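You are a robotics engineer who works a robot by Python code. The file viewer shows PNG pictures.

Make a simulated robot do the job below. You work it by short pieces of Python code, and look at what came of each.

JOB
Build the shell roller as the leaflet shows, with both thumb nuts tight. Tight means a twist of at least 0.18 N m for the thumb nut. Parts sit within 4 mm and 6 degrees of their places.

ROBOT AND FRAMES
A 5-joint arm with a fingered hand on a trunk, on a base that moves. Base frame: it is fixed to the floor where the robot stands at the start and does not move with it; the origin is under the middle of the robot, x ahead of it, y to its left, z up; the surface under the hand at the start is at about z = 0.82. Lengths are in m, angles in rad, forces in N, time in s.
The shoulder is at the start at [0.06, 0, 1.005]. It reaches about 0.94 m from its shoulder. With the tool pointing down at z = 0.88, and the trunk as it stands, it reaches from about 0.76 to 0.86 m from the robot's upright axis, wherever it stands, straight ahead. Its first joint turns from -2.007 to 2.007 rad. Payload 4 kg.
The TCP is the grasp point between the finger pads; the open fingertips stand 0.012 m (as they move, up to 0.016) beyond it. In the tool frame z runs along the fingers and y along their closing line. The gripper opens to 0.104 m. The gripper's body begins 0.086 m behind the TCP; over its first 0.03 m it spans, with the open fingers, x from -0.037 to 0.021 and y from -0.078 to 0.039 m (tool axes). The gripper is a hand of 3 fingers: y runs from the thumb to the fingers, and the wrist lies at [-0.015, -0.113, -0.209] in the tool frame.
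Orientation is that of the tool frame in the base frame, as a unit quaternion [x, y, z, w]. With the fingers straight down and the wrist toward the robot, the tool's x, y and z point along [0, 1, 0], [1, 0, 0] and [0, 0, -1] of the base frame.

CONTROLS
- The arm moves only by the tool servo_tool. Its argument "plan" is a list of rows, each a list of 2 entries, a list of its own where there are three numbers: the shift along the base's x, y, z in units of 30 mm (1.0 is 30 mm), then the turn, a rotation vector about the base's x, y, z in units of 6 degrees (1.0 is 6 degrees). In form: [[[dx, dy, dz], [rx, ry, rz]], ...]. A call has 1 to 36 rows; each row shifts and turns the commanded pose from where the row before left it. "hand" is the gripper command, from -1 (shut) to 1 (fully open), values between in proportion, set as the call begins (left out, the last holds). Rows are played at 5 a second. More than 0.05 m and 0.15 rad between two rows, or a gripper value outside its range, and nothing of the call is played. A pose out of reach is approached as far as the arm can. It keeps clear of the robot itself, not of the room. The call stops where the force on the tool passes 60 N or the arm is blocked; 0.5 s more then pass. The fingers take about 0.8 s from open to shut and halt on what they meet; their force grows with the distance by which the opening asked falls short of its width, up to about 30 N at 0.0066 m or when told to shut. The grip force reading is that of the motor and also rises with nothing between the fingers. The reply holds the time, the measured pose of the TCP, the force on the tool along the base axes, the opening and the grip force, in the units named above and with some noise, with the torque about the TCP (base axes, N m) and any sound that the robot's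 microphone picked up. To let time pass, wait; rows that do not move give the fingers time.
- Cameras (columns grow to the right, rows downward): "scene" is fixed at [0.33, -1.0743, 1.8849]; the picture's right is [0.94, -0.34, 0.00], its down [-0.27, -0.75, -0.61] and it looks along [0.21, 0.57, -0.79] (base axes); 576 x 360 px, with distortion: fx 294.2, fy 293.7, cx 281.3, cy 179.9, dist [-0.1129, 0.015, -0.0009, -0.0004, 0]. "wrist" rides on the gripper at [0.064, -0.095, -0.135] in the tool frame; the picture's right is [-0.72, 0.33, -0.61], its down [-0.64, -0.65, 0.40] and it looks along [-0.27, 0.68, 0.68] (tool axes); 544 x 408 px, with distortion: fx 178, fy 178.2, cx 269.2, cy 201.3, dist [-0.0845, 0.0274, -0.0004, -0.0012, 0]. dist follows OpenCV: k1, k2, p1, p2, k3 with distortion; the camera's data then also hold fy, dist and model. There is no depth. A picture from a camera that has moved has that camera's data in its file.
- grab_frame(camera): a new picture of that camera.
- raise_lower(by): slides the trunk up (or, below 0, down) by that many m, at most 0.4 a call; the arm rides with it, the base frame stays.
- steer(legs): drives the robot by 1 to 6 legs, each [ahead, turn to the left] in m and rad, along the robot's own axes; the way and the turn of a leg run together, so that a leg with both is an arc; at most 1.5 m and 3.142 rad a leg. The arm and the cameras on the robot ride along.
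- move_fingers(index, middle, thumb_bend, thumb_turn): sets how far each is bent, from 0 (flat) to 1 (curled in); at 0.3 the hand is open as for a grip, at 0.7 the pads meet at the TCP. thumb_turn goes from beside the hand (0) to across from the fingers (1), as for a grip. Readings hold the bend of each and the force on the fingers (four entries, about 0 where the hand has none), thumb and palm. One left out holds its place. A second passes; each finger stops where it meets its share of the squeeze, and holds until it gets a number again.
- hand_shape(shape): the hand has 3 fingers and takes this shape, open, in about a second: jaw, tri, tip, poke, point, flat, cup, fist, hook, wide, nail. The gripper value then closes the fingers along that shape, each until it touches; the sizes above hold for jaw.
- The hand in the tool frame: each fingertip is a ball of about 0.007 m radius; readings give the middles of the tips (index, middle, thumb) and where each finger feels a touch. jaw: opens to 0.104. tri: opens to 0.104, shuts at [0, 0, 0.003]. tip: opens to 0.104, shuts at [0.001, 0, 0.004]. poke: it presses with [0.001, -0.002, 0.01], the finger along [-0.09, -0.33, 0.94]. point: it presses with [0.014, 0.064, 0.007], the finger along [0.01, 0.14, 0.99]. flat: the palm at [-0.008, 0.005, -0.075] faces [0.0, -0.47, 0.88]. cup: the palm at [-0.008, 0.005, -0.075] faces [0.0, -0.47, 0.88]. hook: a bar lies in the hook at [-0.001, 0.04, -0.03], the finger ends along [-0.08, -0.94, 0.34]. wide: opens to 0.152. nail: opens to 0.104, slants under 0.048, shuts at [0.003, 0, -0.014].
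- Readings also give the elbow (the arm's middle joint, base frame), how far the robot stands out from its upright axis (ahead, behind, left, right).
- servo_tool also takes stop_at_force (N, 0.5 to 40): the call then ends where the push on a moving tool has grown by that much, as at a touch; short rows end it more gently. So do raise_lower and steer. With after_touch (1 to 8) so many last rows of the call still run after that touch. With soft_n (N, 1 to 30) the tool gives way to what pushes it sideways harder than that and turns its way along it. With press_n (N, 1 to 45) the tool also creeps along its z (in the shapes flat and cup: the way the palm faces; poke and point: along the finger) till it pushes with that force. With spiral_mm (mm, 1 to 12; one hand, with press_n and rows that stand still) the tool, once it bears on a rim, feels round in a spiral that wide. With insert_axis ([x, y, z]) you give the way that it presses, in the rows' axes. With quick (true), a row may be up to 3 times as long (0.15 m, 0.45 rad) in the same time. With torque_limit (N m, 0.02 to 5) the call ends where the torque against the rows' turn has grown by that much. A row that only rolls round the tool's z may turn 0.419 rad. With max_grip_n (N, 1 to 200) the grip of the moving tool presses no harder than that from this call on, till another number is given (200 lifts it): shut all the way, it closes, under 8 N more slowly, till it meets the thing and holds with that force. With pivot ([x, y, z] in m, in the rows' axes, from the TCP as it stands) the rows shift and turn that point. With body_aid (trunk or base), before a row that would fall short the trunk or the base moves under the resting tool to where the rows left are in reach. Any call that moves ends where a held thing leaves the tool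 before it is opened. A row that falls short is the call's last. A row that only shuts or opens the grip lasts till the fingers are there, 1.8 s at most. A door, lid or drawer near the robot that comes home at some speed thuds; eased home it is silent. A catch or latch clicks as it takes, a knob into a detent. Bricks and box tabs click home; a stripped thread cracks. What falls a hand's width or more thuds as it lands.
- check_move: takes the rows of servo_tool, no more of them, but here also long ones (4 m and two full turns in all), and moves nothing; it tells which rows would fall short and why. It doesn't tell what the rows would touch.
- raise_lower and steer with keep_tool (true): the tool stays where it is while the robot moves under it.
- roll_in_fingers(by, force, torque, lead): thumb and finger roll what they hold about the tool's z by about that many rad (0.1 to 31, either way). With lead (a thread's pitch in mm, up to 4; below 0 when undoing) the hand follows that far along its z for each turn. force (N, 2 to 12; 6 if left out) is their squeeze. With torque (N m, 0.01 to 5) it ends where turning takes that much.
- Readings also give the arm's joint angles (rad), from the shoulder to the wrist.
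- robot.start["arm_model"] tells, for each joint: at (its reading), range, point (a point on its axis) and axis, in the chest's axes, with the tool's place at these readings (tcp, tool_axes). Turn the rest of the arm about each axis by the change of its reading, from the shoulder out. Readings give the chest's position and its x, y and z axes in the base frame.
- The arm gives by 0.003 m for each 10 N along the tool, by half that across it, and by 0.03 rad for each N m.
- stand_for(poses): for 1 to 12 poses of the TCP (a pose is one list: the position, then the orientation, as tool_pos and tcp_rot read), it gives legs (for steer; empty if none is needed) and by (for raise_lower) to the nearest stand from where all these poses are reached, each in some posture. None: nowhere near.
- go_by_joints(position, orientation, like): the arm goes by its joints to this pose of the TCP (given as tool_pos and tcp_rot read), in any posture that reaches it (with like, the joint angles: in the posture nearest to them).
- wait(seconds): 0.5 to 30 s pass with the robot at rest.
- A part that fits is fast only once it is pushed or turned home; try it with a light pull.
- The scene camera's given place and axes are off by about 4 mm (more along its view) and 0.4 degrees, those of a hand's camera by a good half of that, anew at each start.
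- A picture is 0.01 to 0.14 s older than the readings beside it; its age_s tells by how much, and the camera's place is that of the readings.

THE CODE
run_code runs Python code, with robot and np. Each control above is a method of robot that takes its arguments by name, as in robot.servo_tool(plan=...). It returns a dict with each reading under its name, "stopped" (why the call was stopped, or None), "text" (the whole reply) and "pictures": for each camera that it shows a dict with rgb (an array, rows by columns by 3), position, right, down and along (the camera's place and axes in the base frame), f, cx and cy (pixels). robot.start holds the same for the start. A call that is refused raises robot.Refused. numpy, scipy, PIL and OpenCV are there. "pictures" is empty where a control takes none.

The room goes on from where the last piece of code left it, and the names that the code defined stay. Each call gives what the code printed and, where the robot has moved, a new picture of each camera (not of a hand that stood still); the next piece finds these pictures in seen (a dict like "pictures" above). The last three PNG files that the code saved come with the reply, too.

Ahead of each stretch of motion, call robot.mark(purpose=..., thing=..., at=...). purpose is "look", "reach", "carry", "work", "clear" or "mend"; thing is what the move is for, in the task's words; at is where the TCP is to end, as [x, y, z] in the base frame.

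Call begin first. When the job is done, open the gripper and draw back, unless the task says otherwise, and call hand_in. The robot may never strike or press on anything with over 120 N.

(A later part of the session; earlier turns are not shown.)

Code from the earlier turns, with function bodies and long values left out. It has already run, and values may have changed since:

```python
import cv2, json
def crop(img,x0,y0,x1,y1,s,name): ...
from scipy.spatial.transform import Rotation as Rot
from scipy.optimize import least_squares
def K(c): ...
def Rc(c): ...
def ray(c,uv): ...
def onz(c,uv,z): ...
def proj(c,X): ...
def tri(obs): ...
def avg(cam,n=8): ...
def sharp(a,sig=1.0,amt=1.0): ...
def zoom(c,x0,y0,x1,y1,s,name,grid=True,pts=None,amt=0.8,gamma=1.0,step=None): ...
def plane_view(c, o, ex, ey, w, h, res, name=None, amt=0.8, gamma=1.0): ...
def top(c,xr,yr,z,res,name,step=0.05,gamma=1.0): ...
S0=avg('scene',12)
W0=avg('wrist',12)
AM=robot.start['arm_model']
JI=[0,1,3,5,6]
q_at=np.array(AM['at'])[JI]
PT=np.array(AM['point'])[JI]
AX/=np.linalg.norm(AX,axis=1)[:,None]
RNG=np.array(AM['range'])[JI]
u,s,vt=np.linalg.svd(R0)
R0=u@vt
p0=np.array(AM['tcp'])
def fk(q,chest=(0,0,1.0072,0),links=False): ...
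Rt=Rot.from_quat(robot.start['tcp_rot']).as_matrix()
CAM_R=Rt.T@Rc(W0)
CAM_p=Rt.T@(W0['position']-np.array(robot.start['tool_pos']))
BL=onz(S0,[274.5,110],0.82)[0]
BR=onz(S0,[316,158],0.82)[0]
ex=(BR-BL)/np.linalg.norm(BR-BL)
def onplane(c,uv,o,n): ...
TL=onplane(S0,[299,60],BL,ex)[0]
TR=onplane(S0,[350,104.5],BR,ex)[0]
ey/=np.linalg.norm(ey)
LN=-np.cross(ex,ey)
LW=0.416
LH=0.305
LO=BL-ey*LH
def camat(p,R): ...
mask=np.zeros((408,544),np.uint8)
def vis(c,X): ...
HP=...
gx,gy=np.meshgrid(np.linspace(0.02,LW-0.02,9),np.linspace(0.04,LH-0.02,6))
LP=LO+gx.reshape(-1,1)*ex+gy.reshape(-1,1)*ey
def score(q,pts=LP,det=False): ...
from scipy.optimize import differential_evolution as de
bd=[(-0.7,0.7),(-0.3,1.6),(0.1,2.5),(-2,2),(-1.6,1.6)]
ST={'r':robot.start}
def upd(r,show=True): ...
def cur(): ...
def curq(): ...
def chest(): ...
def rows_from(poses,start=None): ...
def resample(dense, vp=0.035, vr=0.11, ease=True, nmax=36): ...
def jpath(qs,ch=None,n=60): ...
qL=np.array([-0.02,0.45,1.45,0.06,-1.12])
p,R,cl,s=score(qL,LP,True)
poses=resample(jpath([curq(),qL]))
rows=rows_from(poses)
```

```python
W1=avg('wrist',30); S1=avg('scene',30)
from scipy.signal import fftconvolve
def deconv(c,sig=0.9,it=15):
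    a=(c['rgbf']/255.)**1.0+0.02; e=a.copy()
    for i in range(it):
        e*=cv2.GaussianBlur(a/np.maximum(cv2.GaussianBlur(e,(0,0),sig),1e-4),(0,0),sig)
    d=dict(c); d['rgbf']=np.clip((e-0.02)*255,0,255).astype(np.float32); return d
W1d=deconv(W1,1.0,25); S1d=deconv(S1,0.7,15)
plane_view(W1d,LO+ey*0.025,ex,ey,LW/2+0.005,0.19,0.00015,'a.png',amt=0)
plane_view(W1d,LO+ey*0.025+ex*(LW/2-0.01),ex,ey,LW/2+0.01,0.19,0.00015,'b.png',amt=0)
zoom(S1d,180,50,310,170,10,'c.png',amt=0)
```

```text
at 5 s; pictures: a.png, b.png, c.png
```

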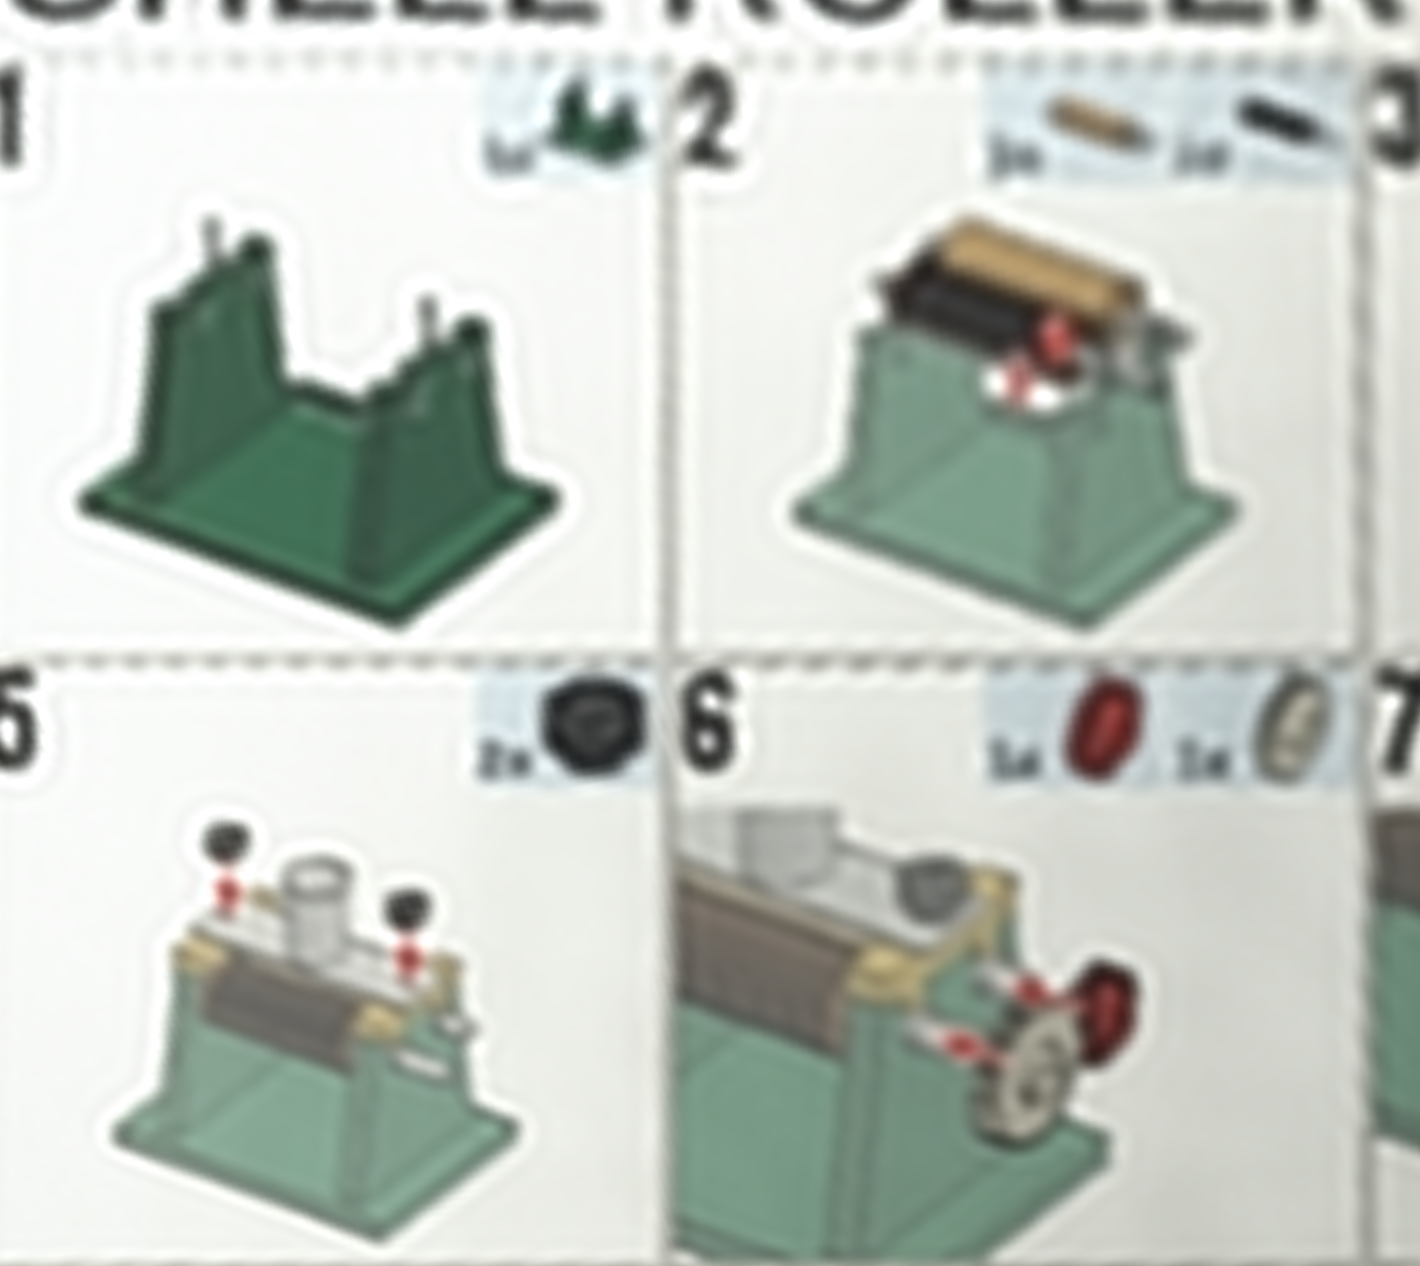

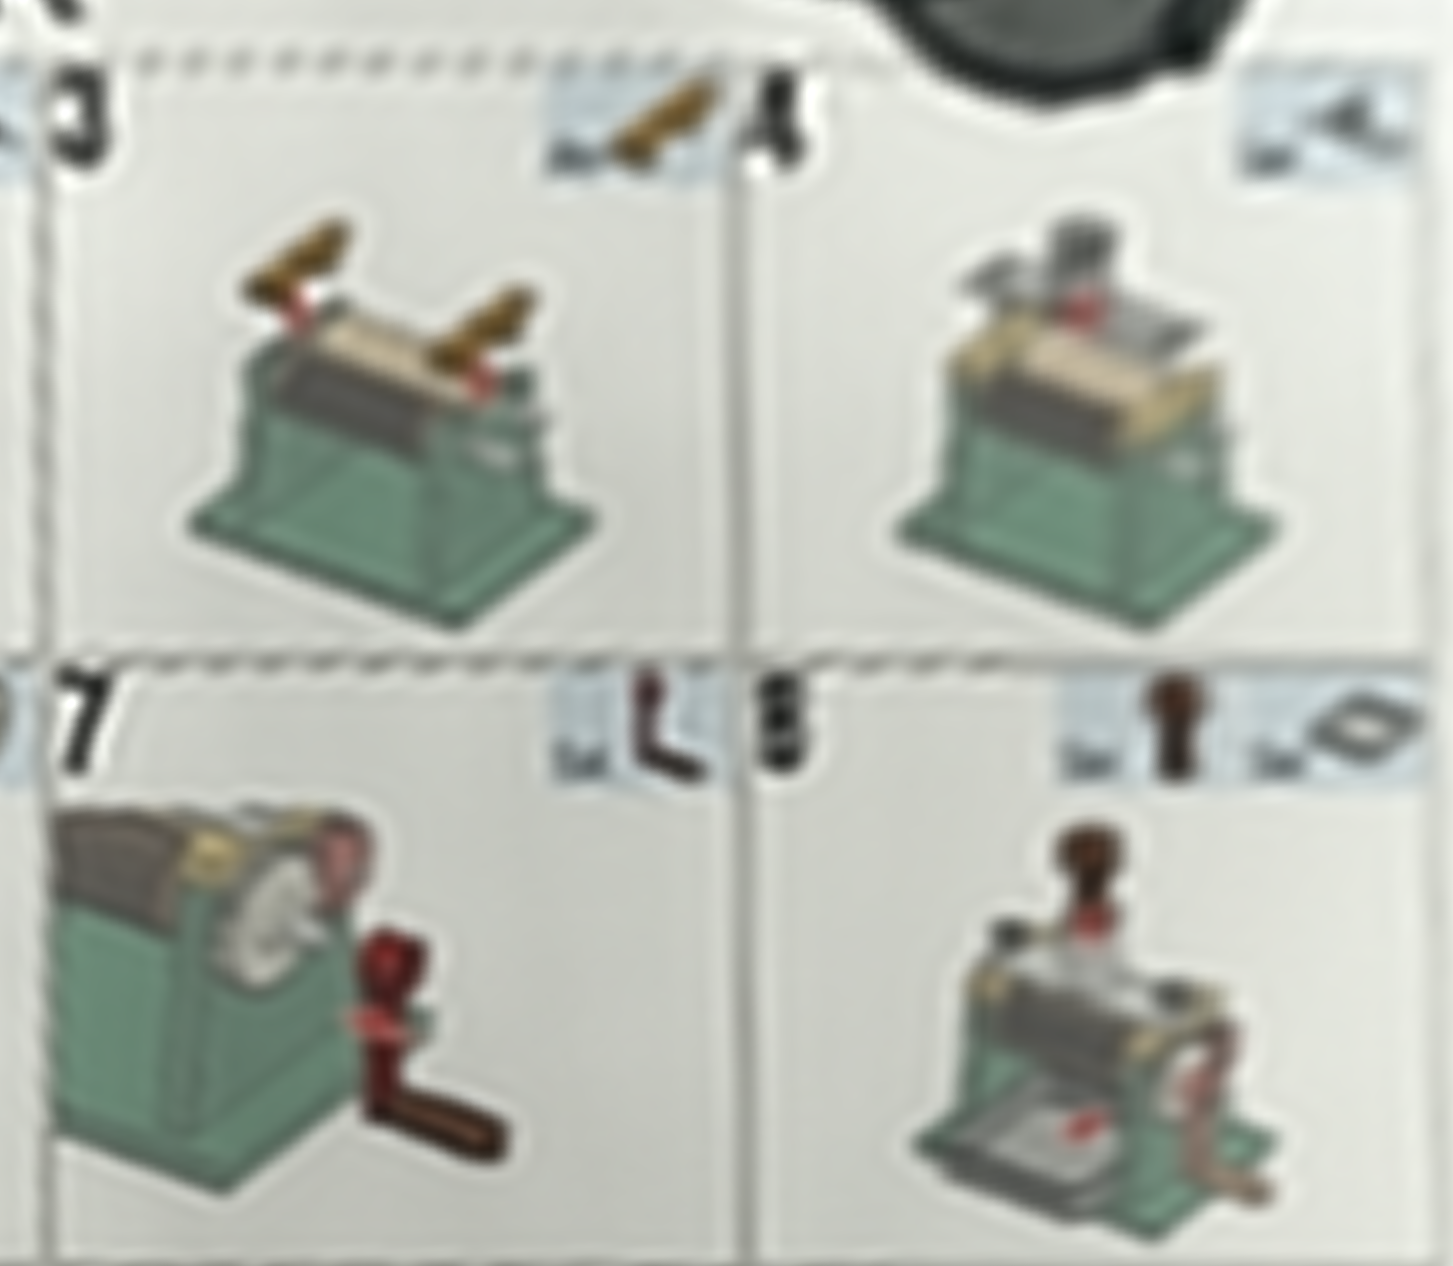

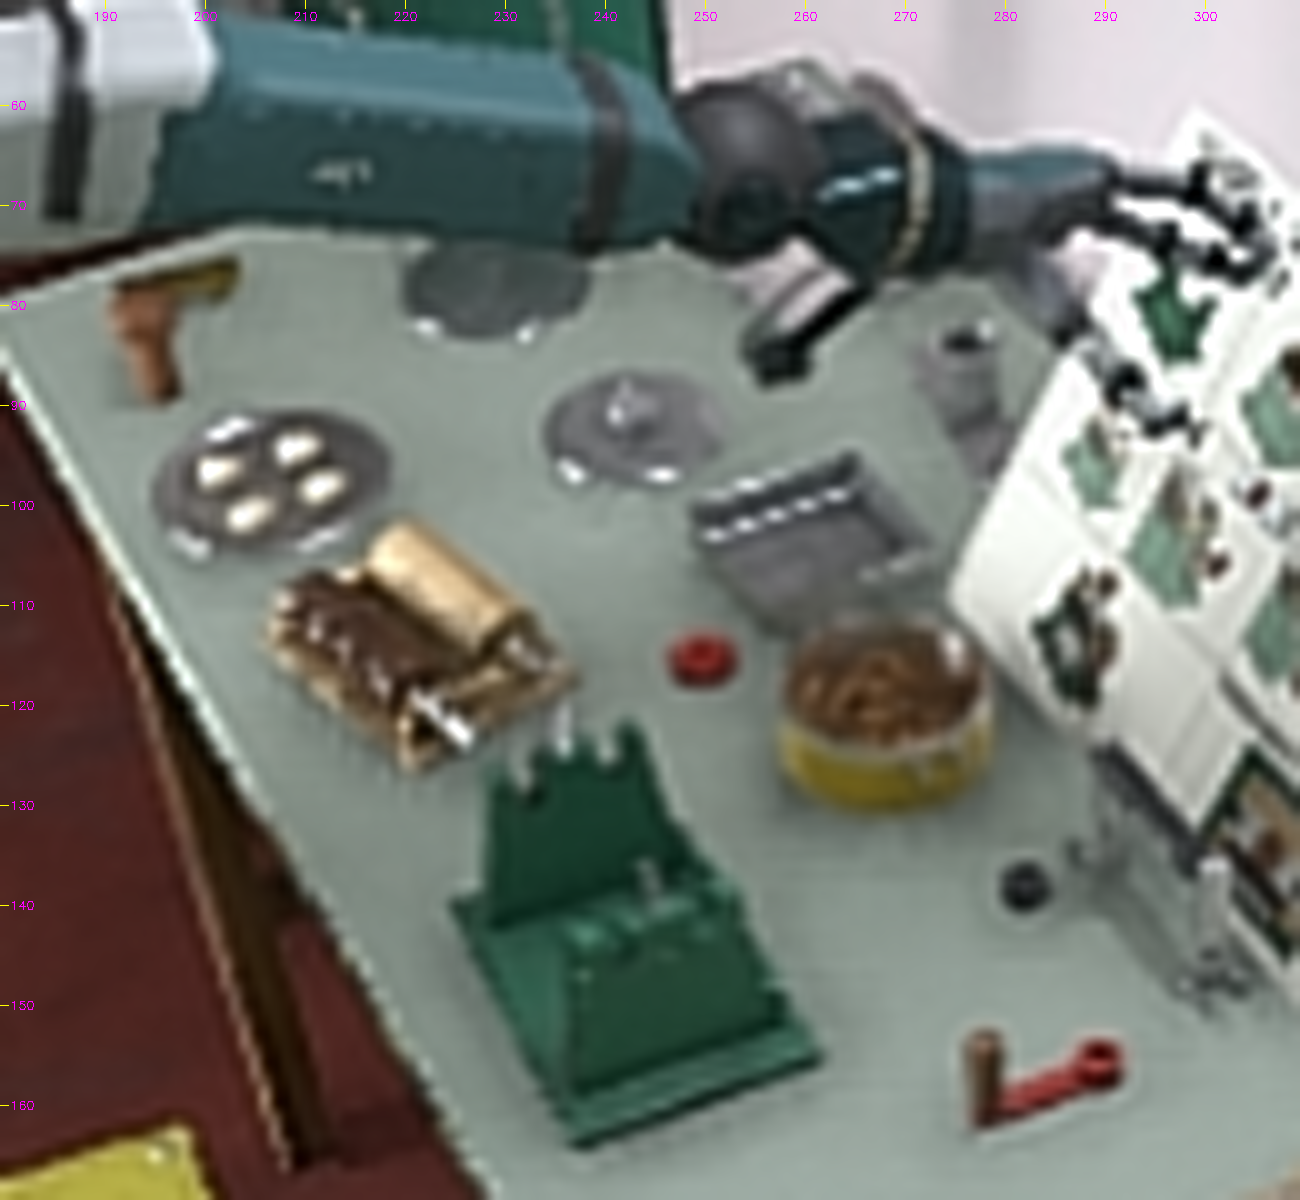

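```python
zoom(S1d,250,160,520,360,5,'a.png',amt=0)
top(S1d,(0.15,1.05),(-0.45,0.95),0.82,0.001,'b.png')
plane_view(W1d,LO+ey*0.2,ex,ey,LW,0.105,0.00027,'c.png',amt=0,gamma=0.7)
```

```text
at 5 s; pictures: a.png, b.png, c.png
```

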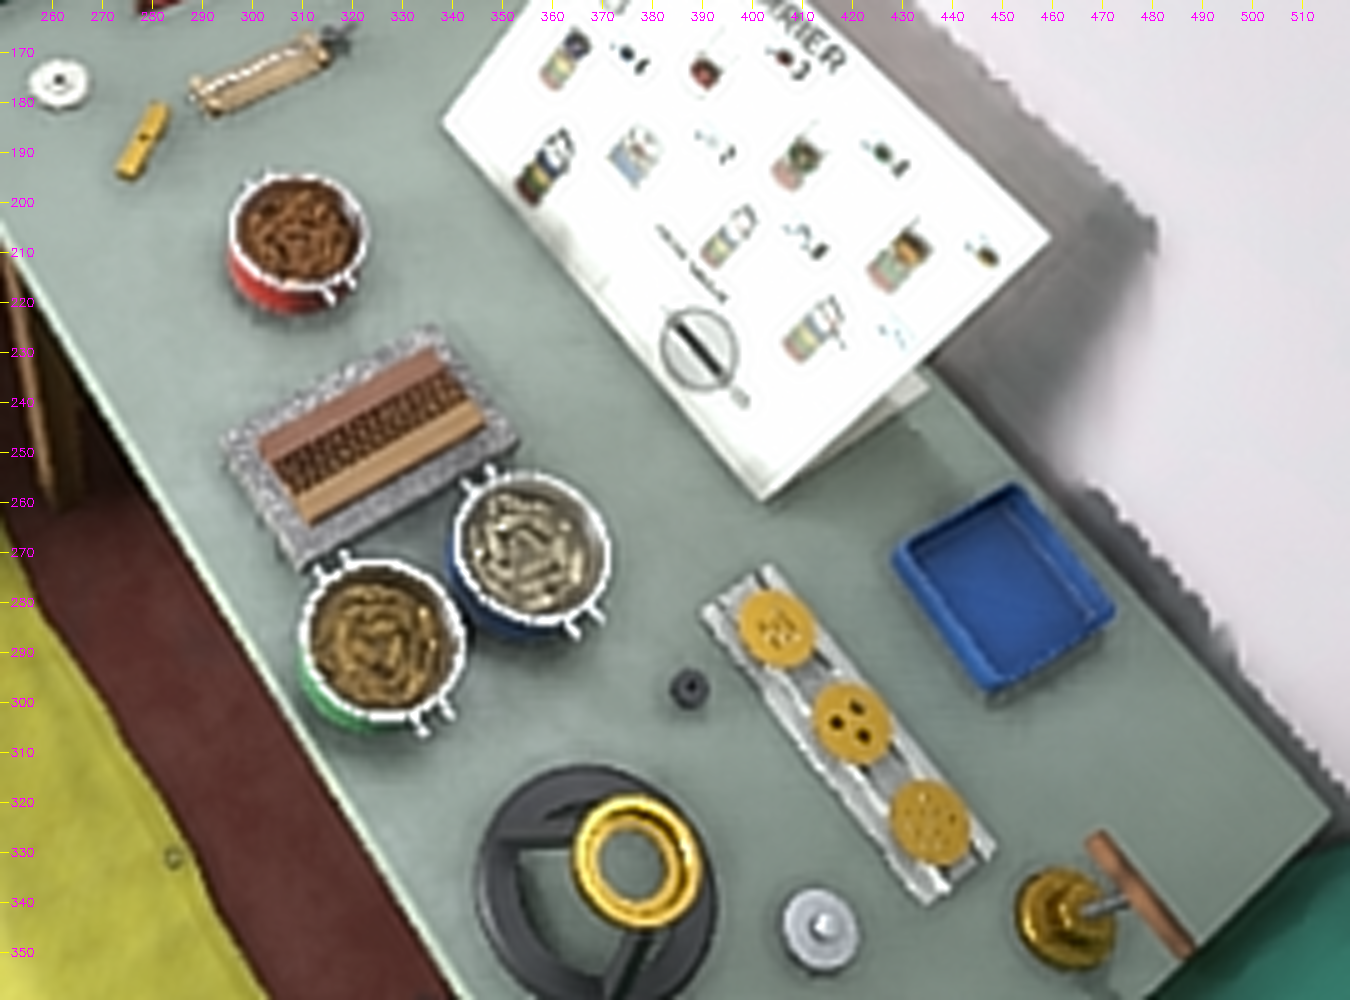

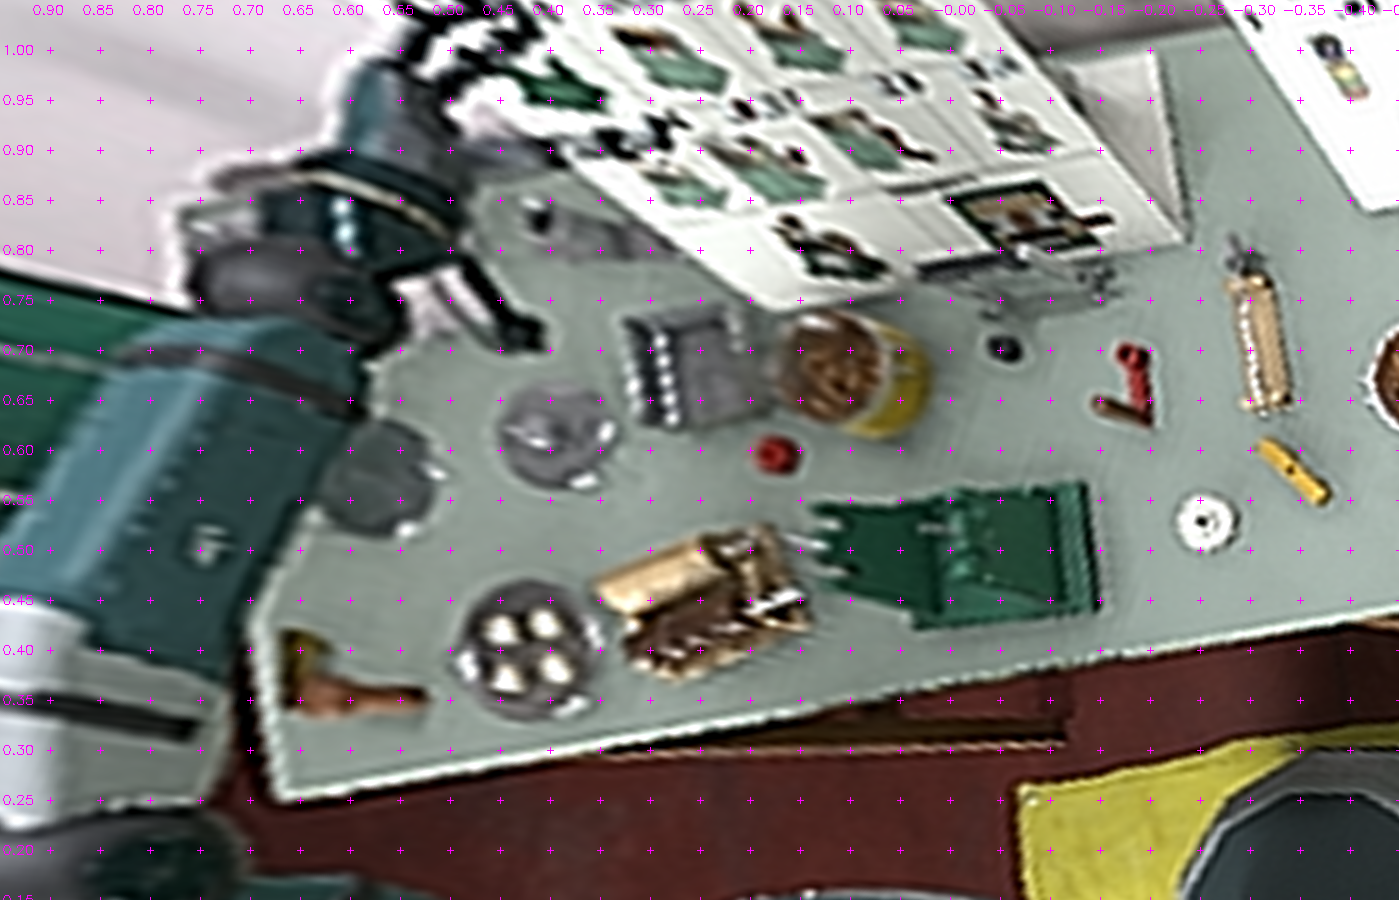

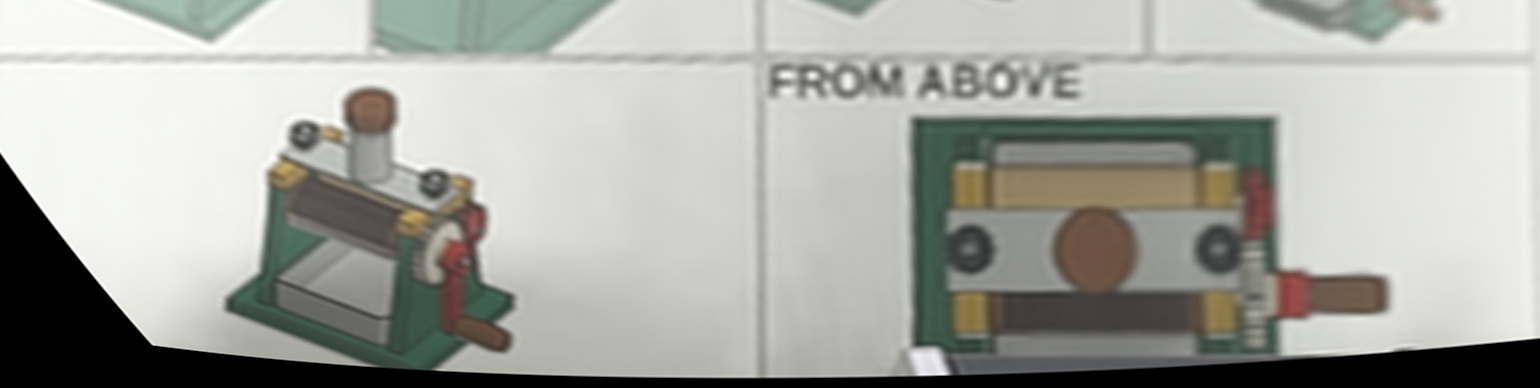

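```python
A_T=R0.T@AX[4]; WR_T=R0.T@(PT[3]-p0)
def Rdown(az): return np.array([[-np.sin(az),np.cos(az),0],[np.cos(az),np.sin(az),0],[0,0,-1.]])
def shoulder(ch=None):
    ch=chest() if ch is None else ch
    return np.array([ch[0]+0.06*np.cos(ch[3]),ch[1]+0.06*np.sin(ch[3]),ch[2]-0.002])
def az_for(p,ch=None,Rl=np.eye(3)):
    # yaw of Rdown(az)@Rl that the arm can hold at p
    s=shoulder(ch); az=np.arctan2(p[1]-s[1],p[0]-s[0])
    for i in range(30):
        R=Rdown(az)@Rl; w=p+R@WR_T-s; a=R@A_T
        e=(np.arctan2(w[1],w[0])-np.arctan2(a[1],a[0])+np.pi)%(2*np.pi)-np.pi; az+=0.7*e
    return az
def ik(p,R,ch=None,q0=None,w=0.2):
    ch=chest() if ch is None else ch
    q0=np.clip(curq() if q0 is None else q0,RNG[:,0]+1e-3,RNG[:,1]-1e-3)
    def f(q):
        P,Q=fk(q,ch); return np.r_[P-p,w*Rot.from_matrix(Q@R.T).as_rotvec()]
    r=least_squares(f,q0,bounds=(RNG[:,0],RNG[:,1]),xtol=1e-10); e=f(r.x)
    return r.x,np.linalg.norm(e[:3]),np.linalg.norm(e[3:])/w
def down_pose(p,ch=None,Rl=np.eye(3)):
    p=np.array(p,float); return p,Rdown(az_for(p,ch,Rl))@Rl
print('legs',onz(S1,[[209,166],[262,261]],0.0),'nut2',onz(S1,[387.5,297.5],0.83))
print('edge',onz(S1,[[178,80],[228,168],[250,205],[341,358]],0.82))
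p,R=down_pose([0.44,0.20,1.0]); q,e1,e2=ik(p,R); print(q,e1,e2)
poses=resample(jpath([curq(),q])); print(len(poses),[float(np.round((P+HP@Q.T)[:,2].min(),3)) for P,Q in poses])
rows=rows_from(poses); print(robot.check_move(plan=rows)['text'])
robot.mark(purpose='reach',thing='rollers',at=list(map(float,p)))
r=upd(robot.servo_tool(plan=rows)); print(p,Rot.from_matrix(R).as_quat(),r['joint angles'])
W2=avg('wrist',16); W2d=deconv(W2,1.0,15)
zoom(W2d,0,0,400,408,3,'a.png',amt=0)
top(W2d,(0.3,0.95),(-0.2,0.7),0.82,0.0006,'b.png')
```

```text
legs [[ 0.2961  0.6297  0.    ]
 [ 0.4647 -0.3186 -0.    ]] nut2 [[ 0.7801 -0.938   0.83  ]]
edge [[ 0.2585  0.6748  0.82  ]
 [ 0.3938 -0.1549  0.82  ]
 [ 0.4343 -0.3892  0.82  ]
 [ 0.542  -1.0537  0.82  ]]
[-0.4501 -0.1485  2.2192  0.4252 -0.0001] 4.526672758767554e-06 8.612368361926423e-05
14 [1.08, 1.073, 1.064, 1.055, 1.047, 1.039, 1.032, 1.024, 1.018, 1.011, 1.004, 0.998, 0.993, 0.99]
every row is in reach
fingertips at the last pose, as now bent (base frame): [[0.491, 0.229, 0.996], [0.499, 0.214, 0.995], [0.388, 0.173, 0.998]]
{'t': 8.5, 'stopped': None, 'tool_pos': [0.4412, 0.1967, 1.0009], 'tcp_rot': [0.533, 0.846, -0.002, 0.001], 'wrist_force': [-0.4, 0.0, 0.0], 'torque': [-0.02, 0.04, -0.03], 'gripper_width': 0.1037, 'gripper_force': 0.1}
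[0.44 0.2  1.  ] [0.5315 0.8471 0.     0.    ] [-0.443, -0.147, 0.0, 2.218, 0.0, 0.428, -0.005]
at 9 s; pictures: scene, wrist, a.png, b.png
```

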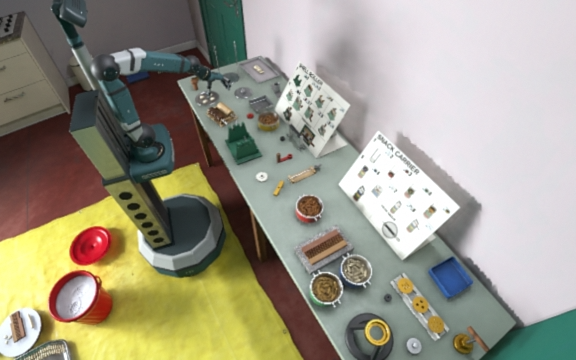

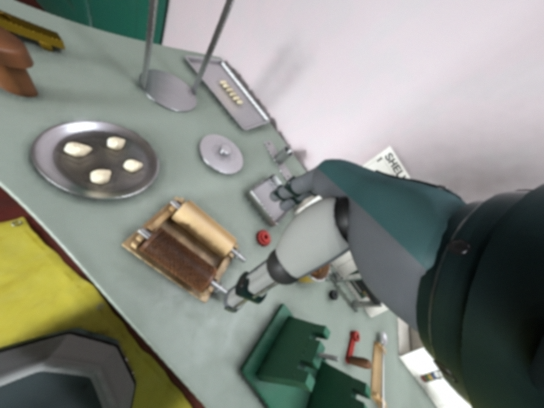

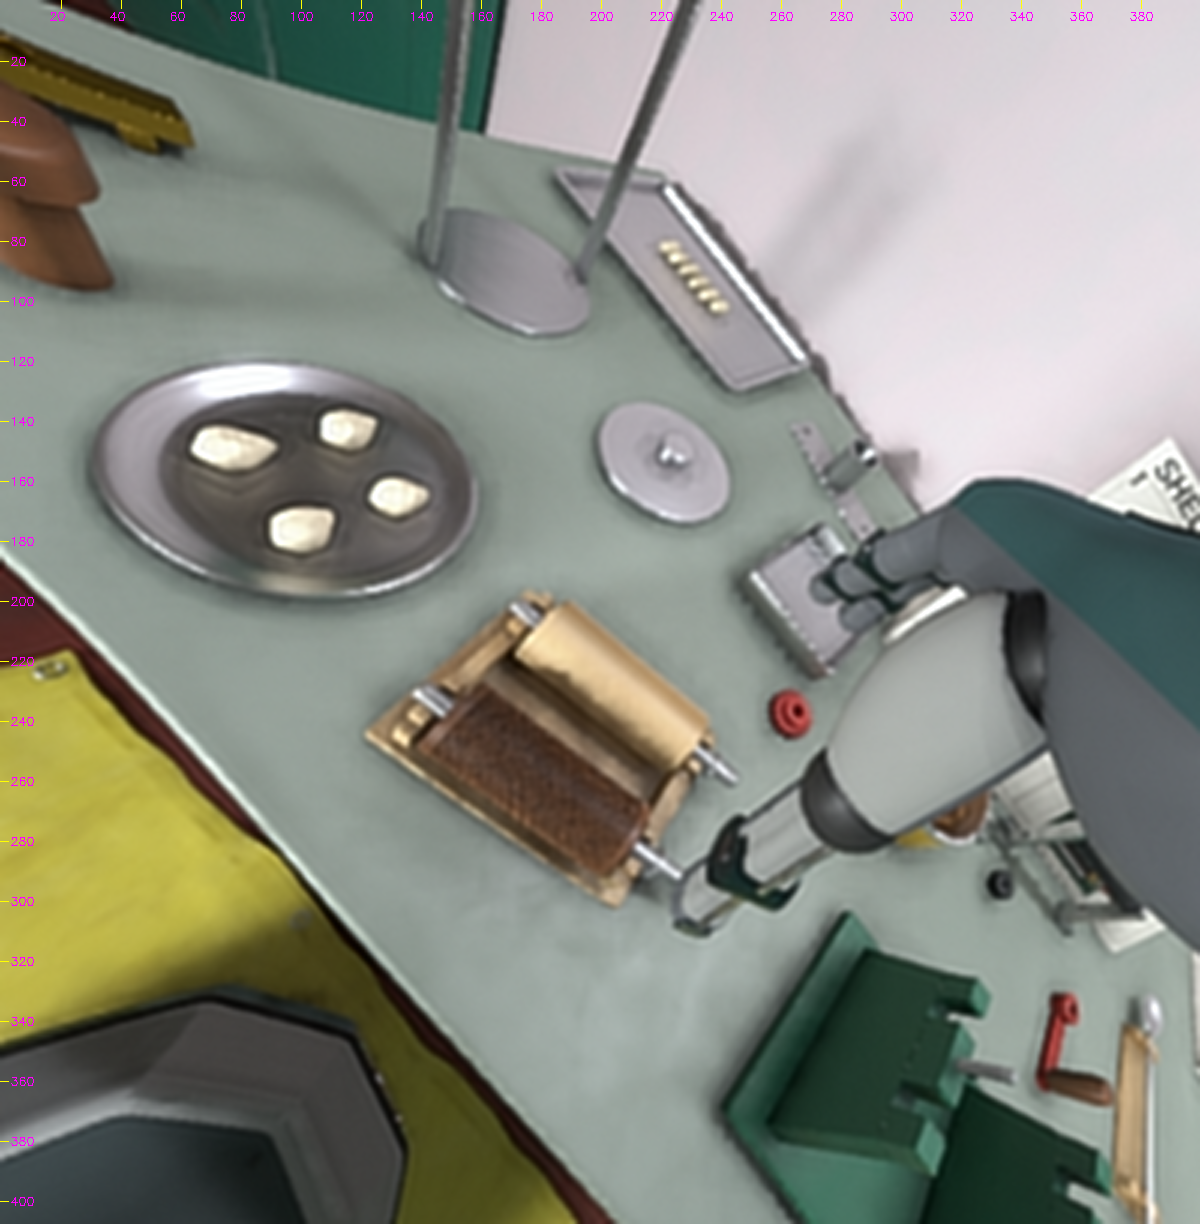

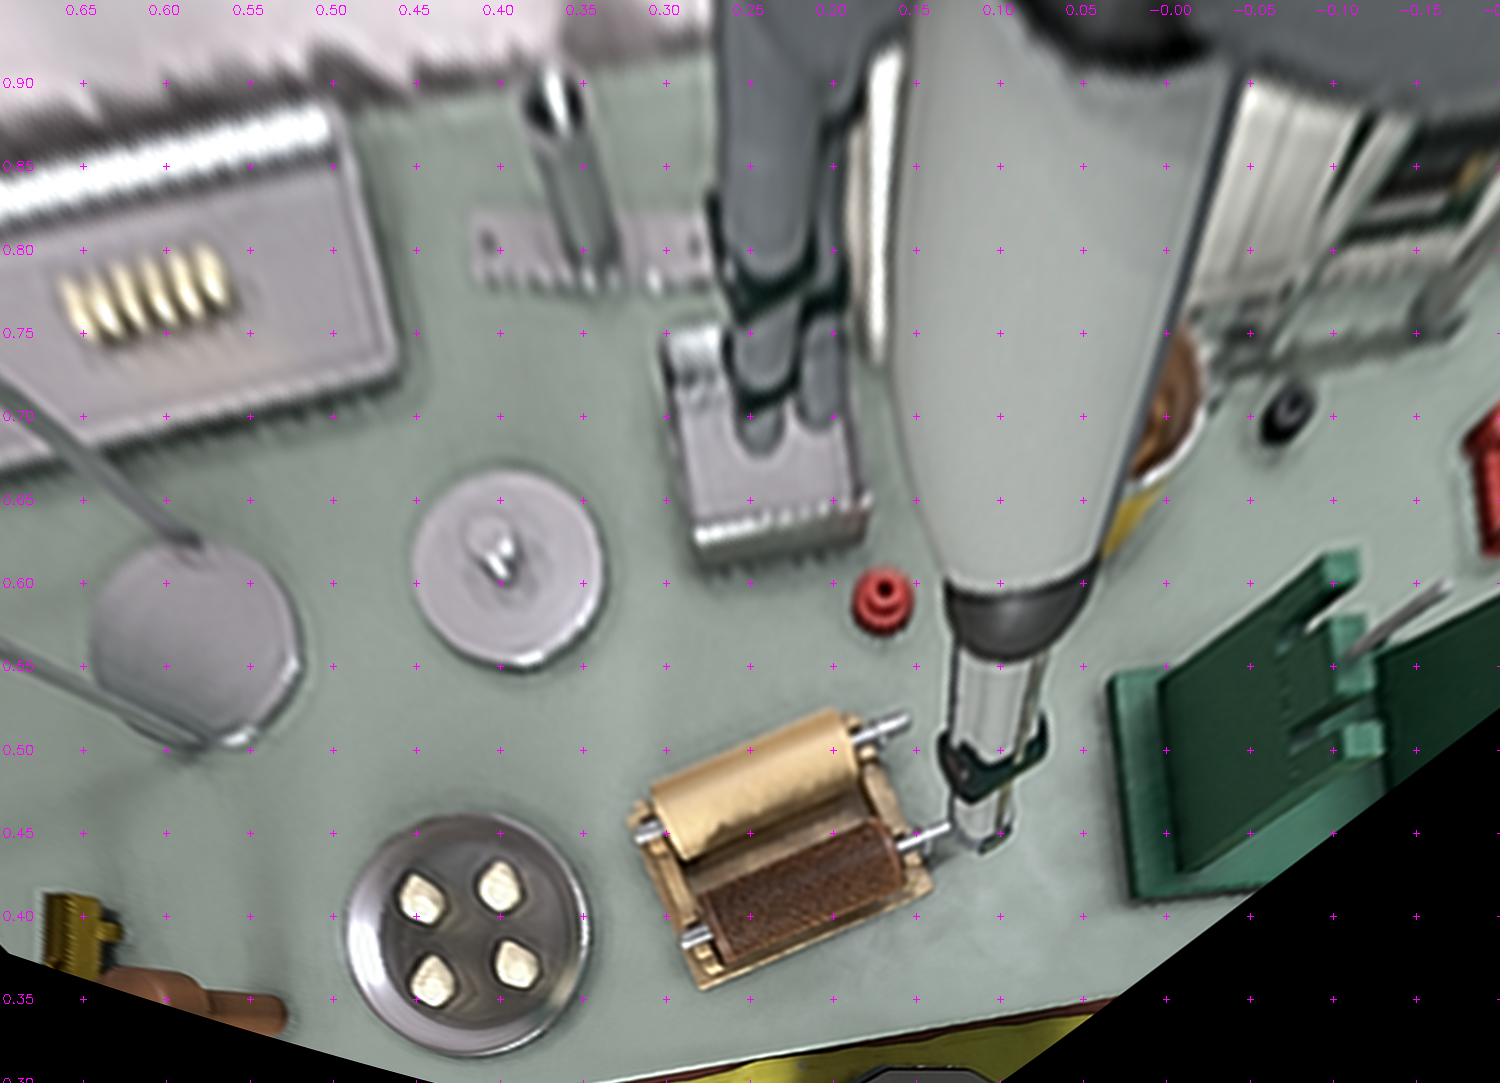

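```python
W2=avg('wrist',30); W2d=deconv(W2,1.0,20); W0d=deconv(W0,1.0,12)
zoom(W2d,115,185,285,315,8,'a.png',amt=0)
zoom(W2d,232,280,392,408,8,'b.png',amt=0,gamma=0.6)
zoom(W0d,0,100,180,260,7,'c.png',amt=0,gamma=0.6)
```

```text
at 9 s; pictures: a.png, b.png, c.png
```

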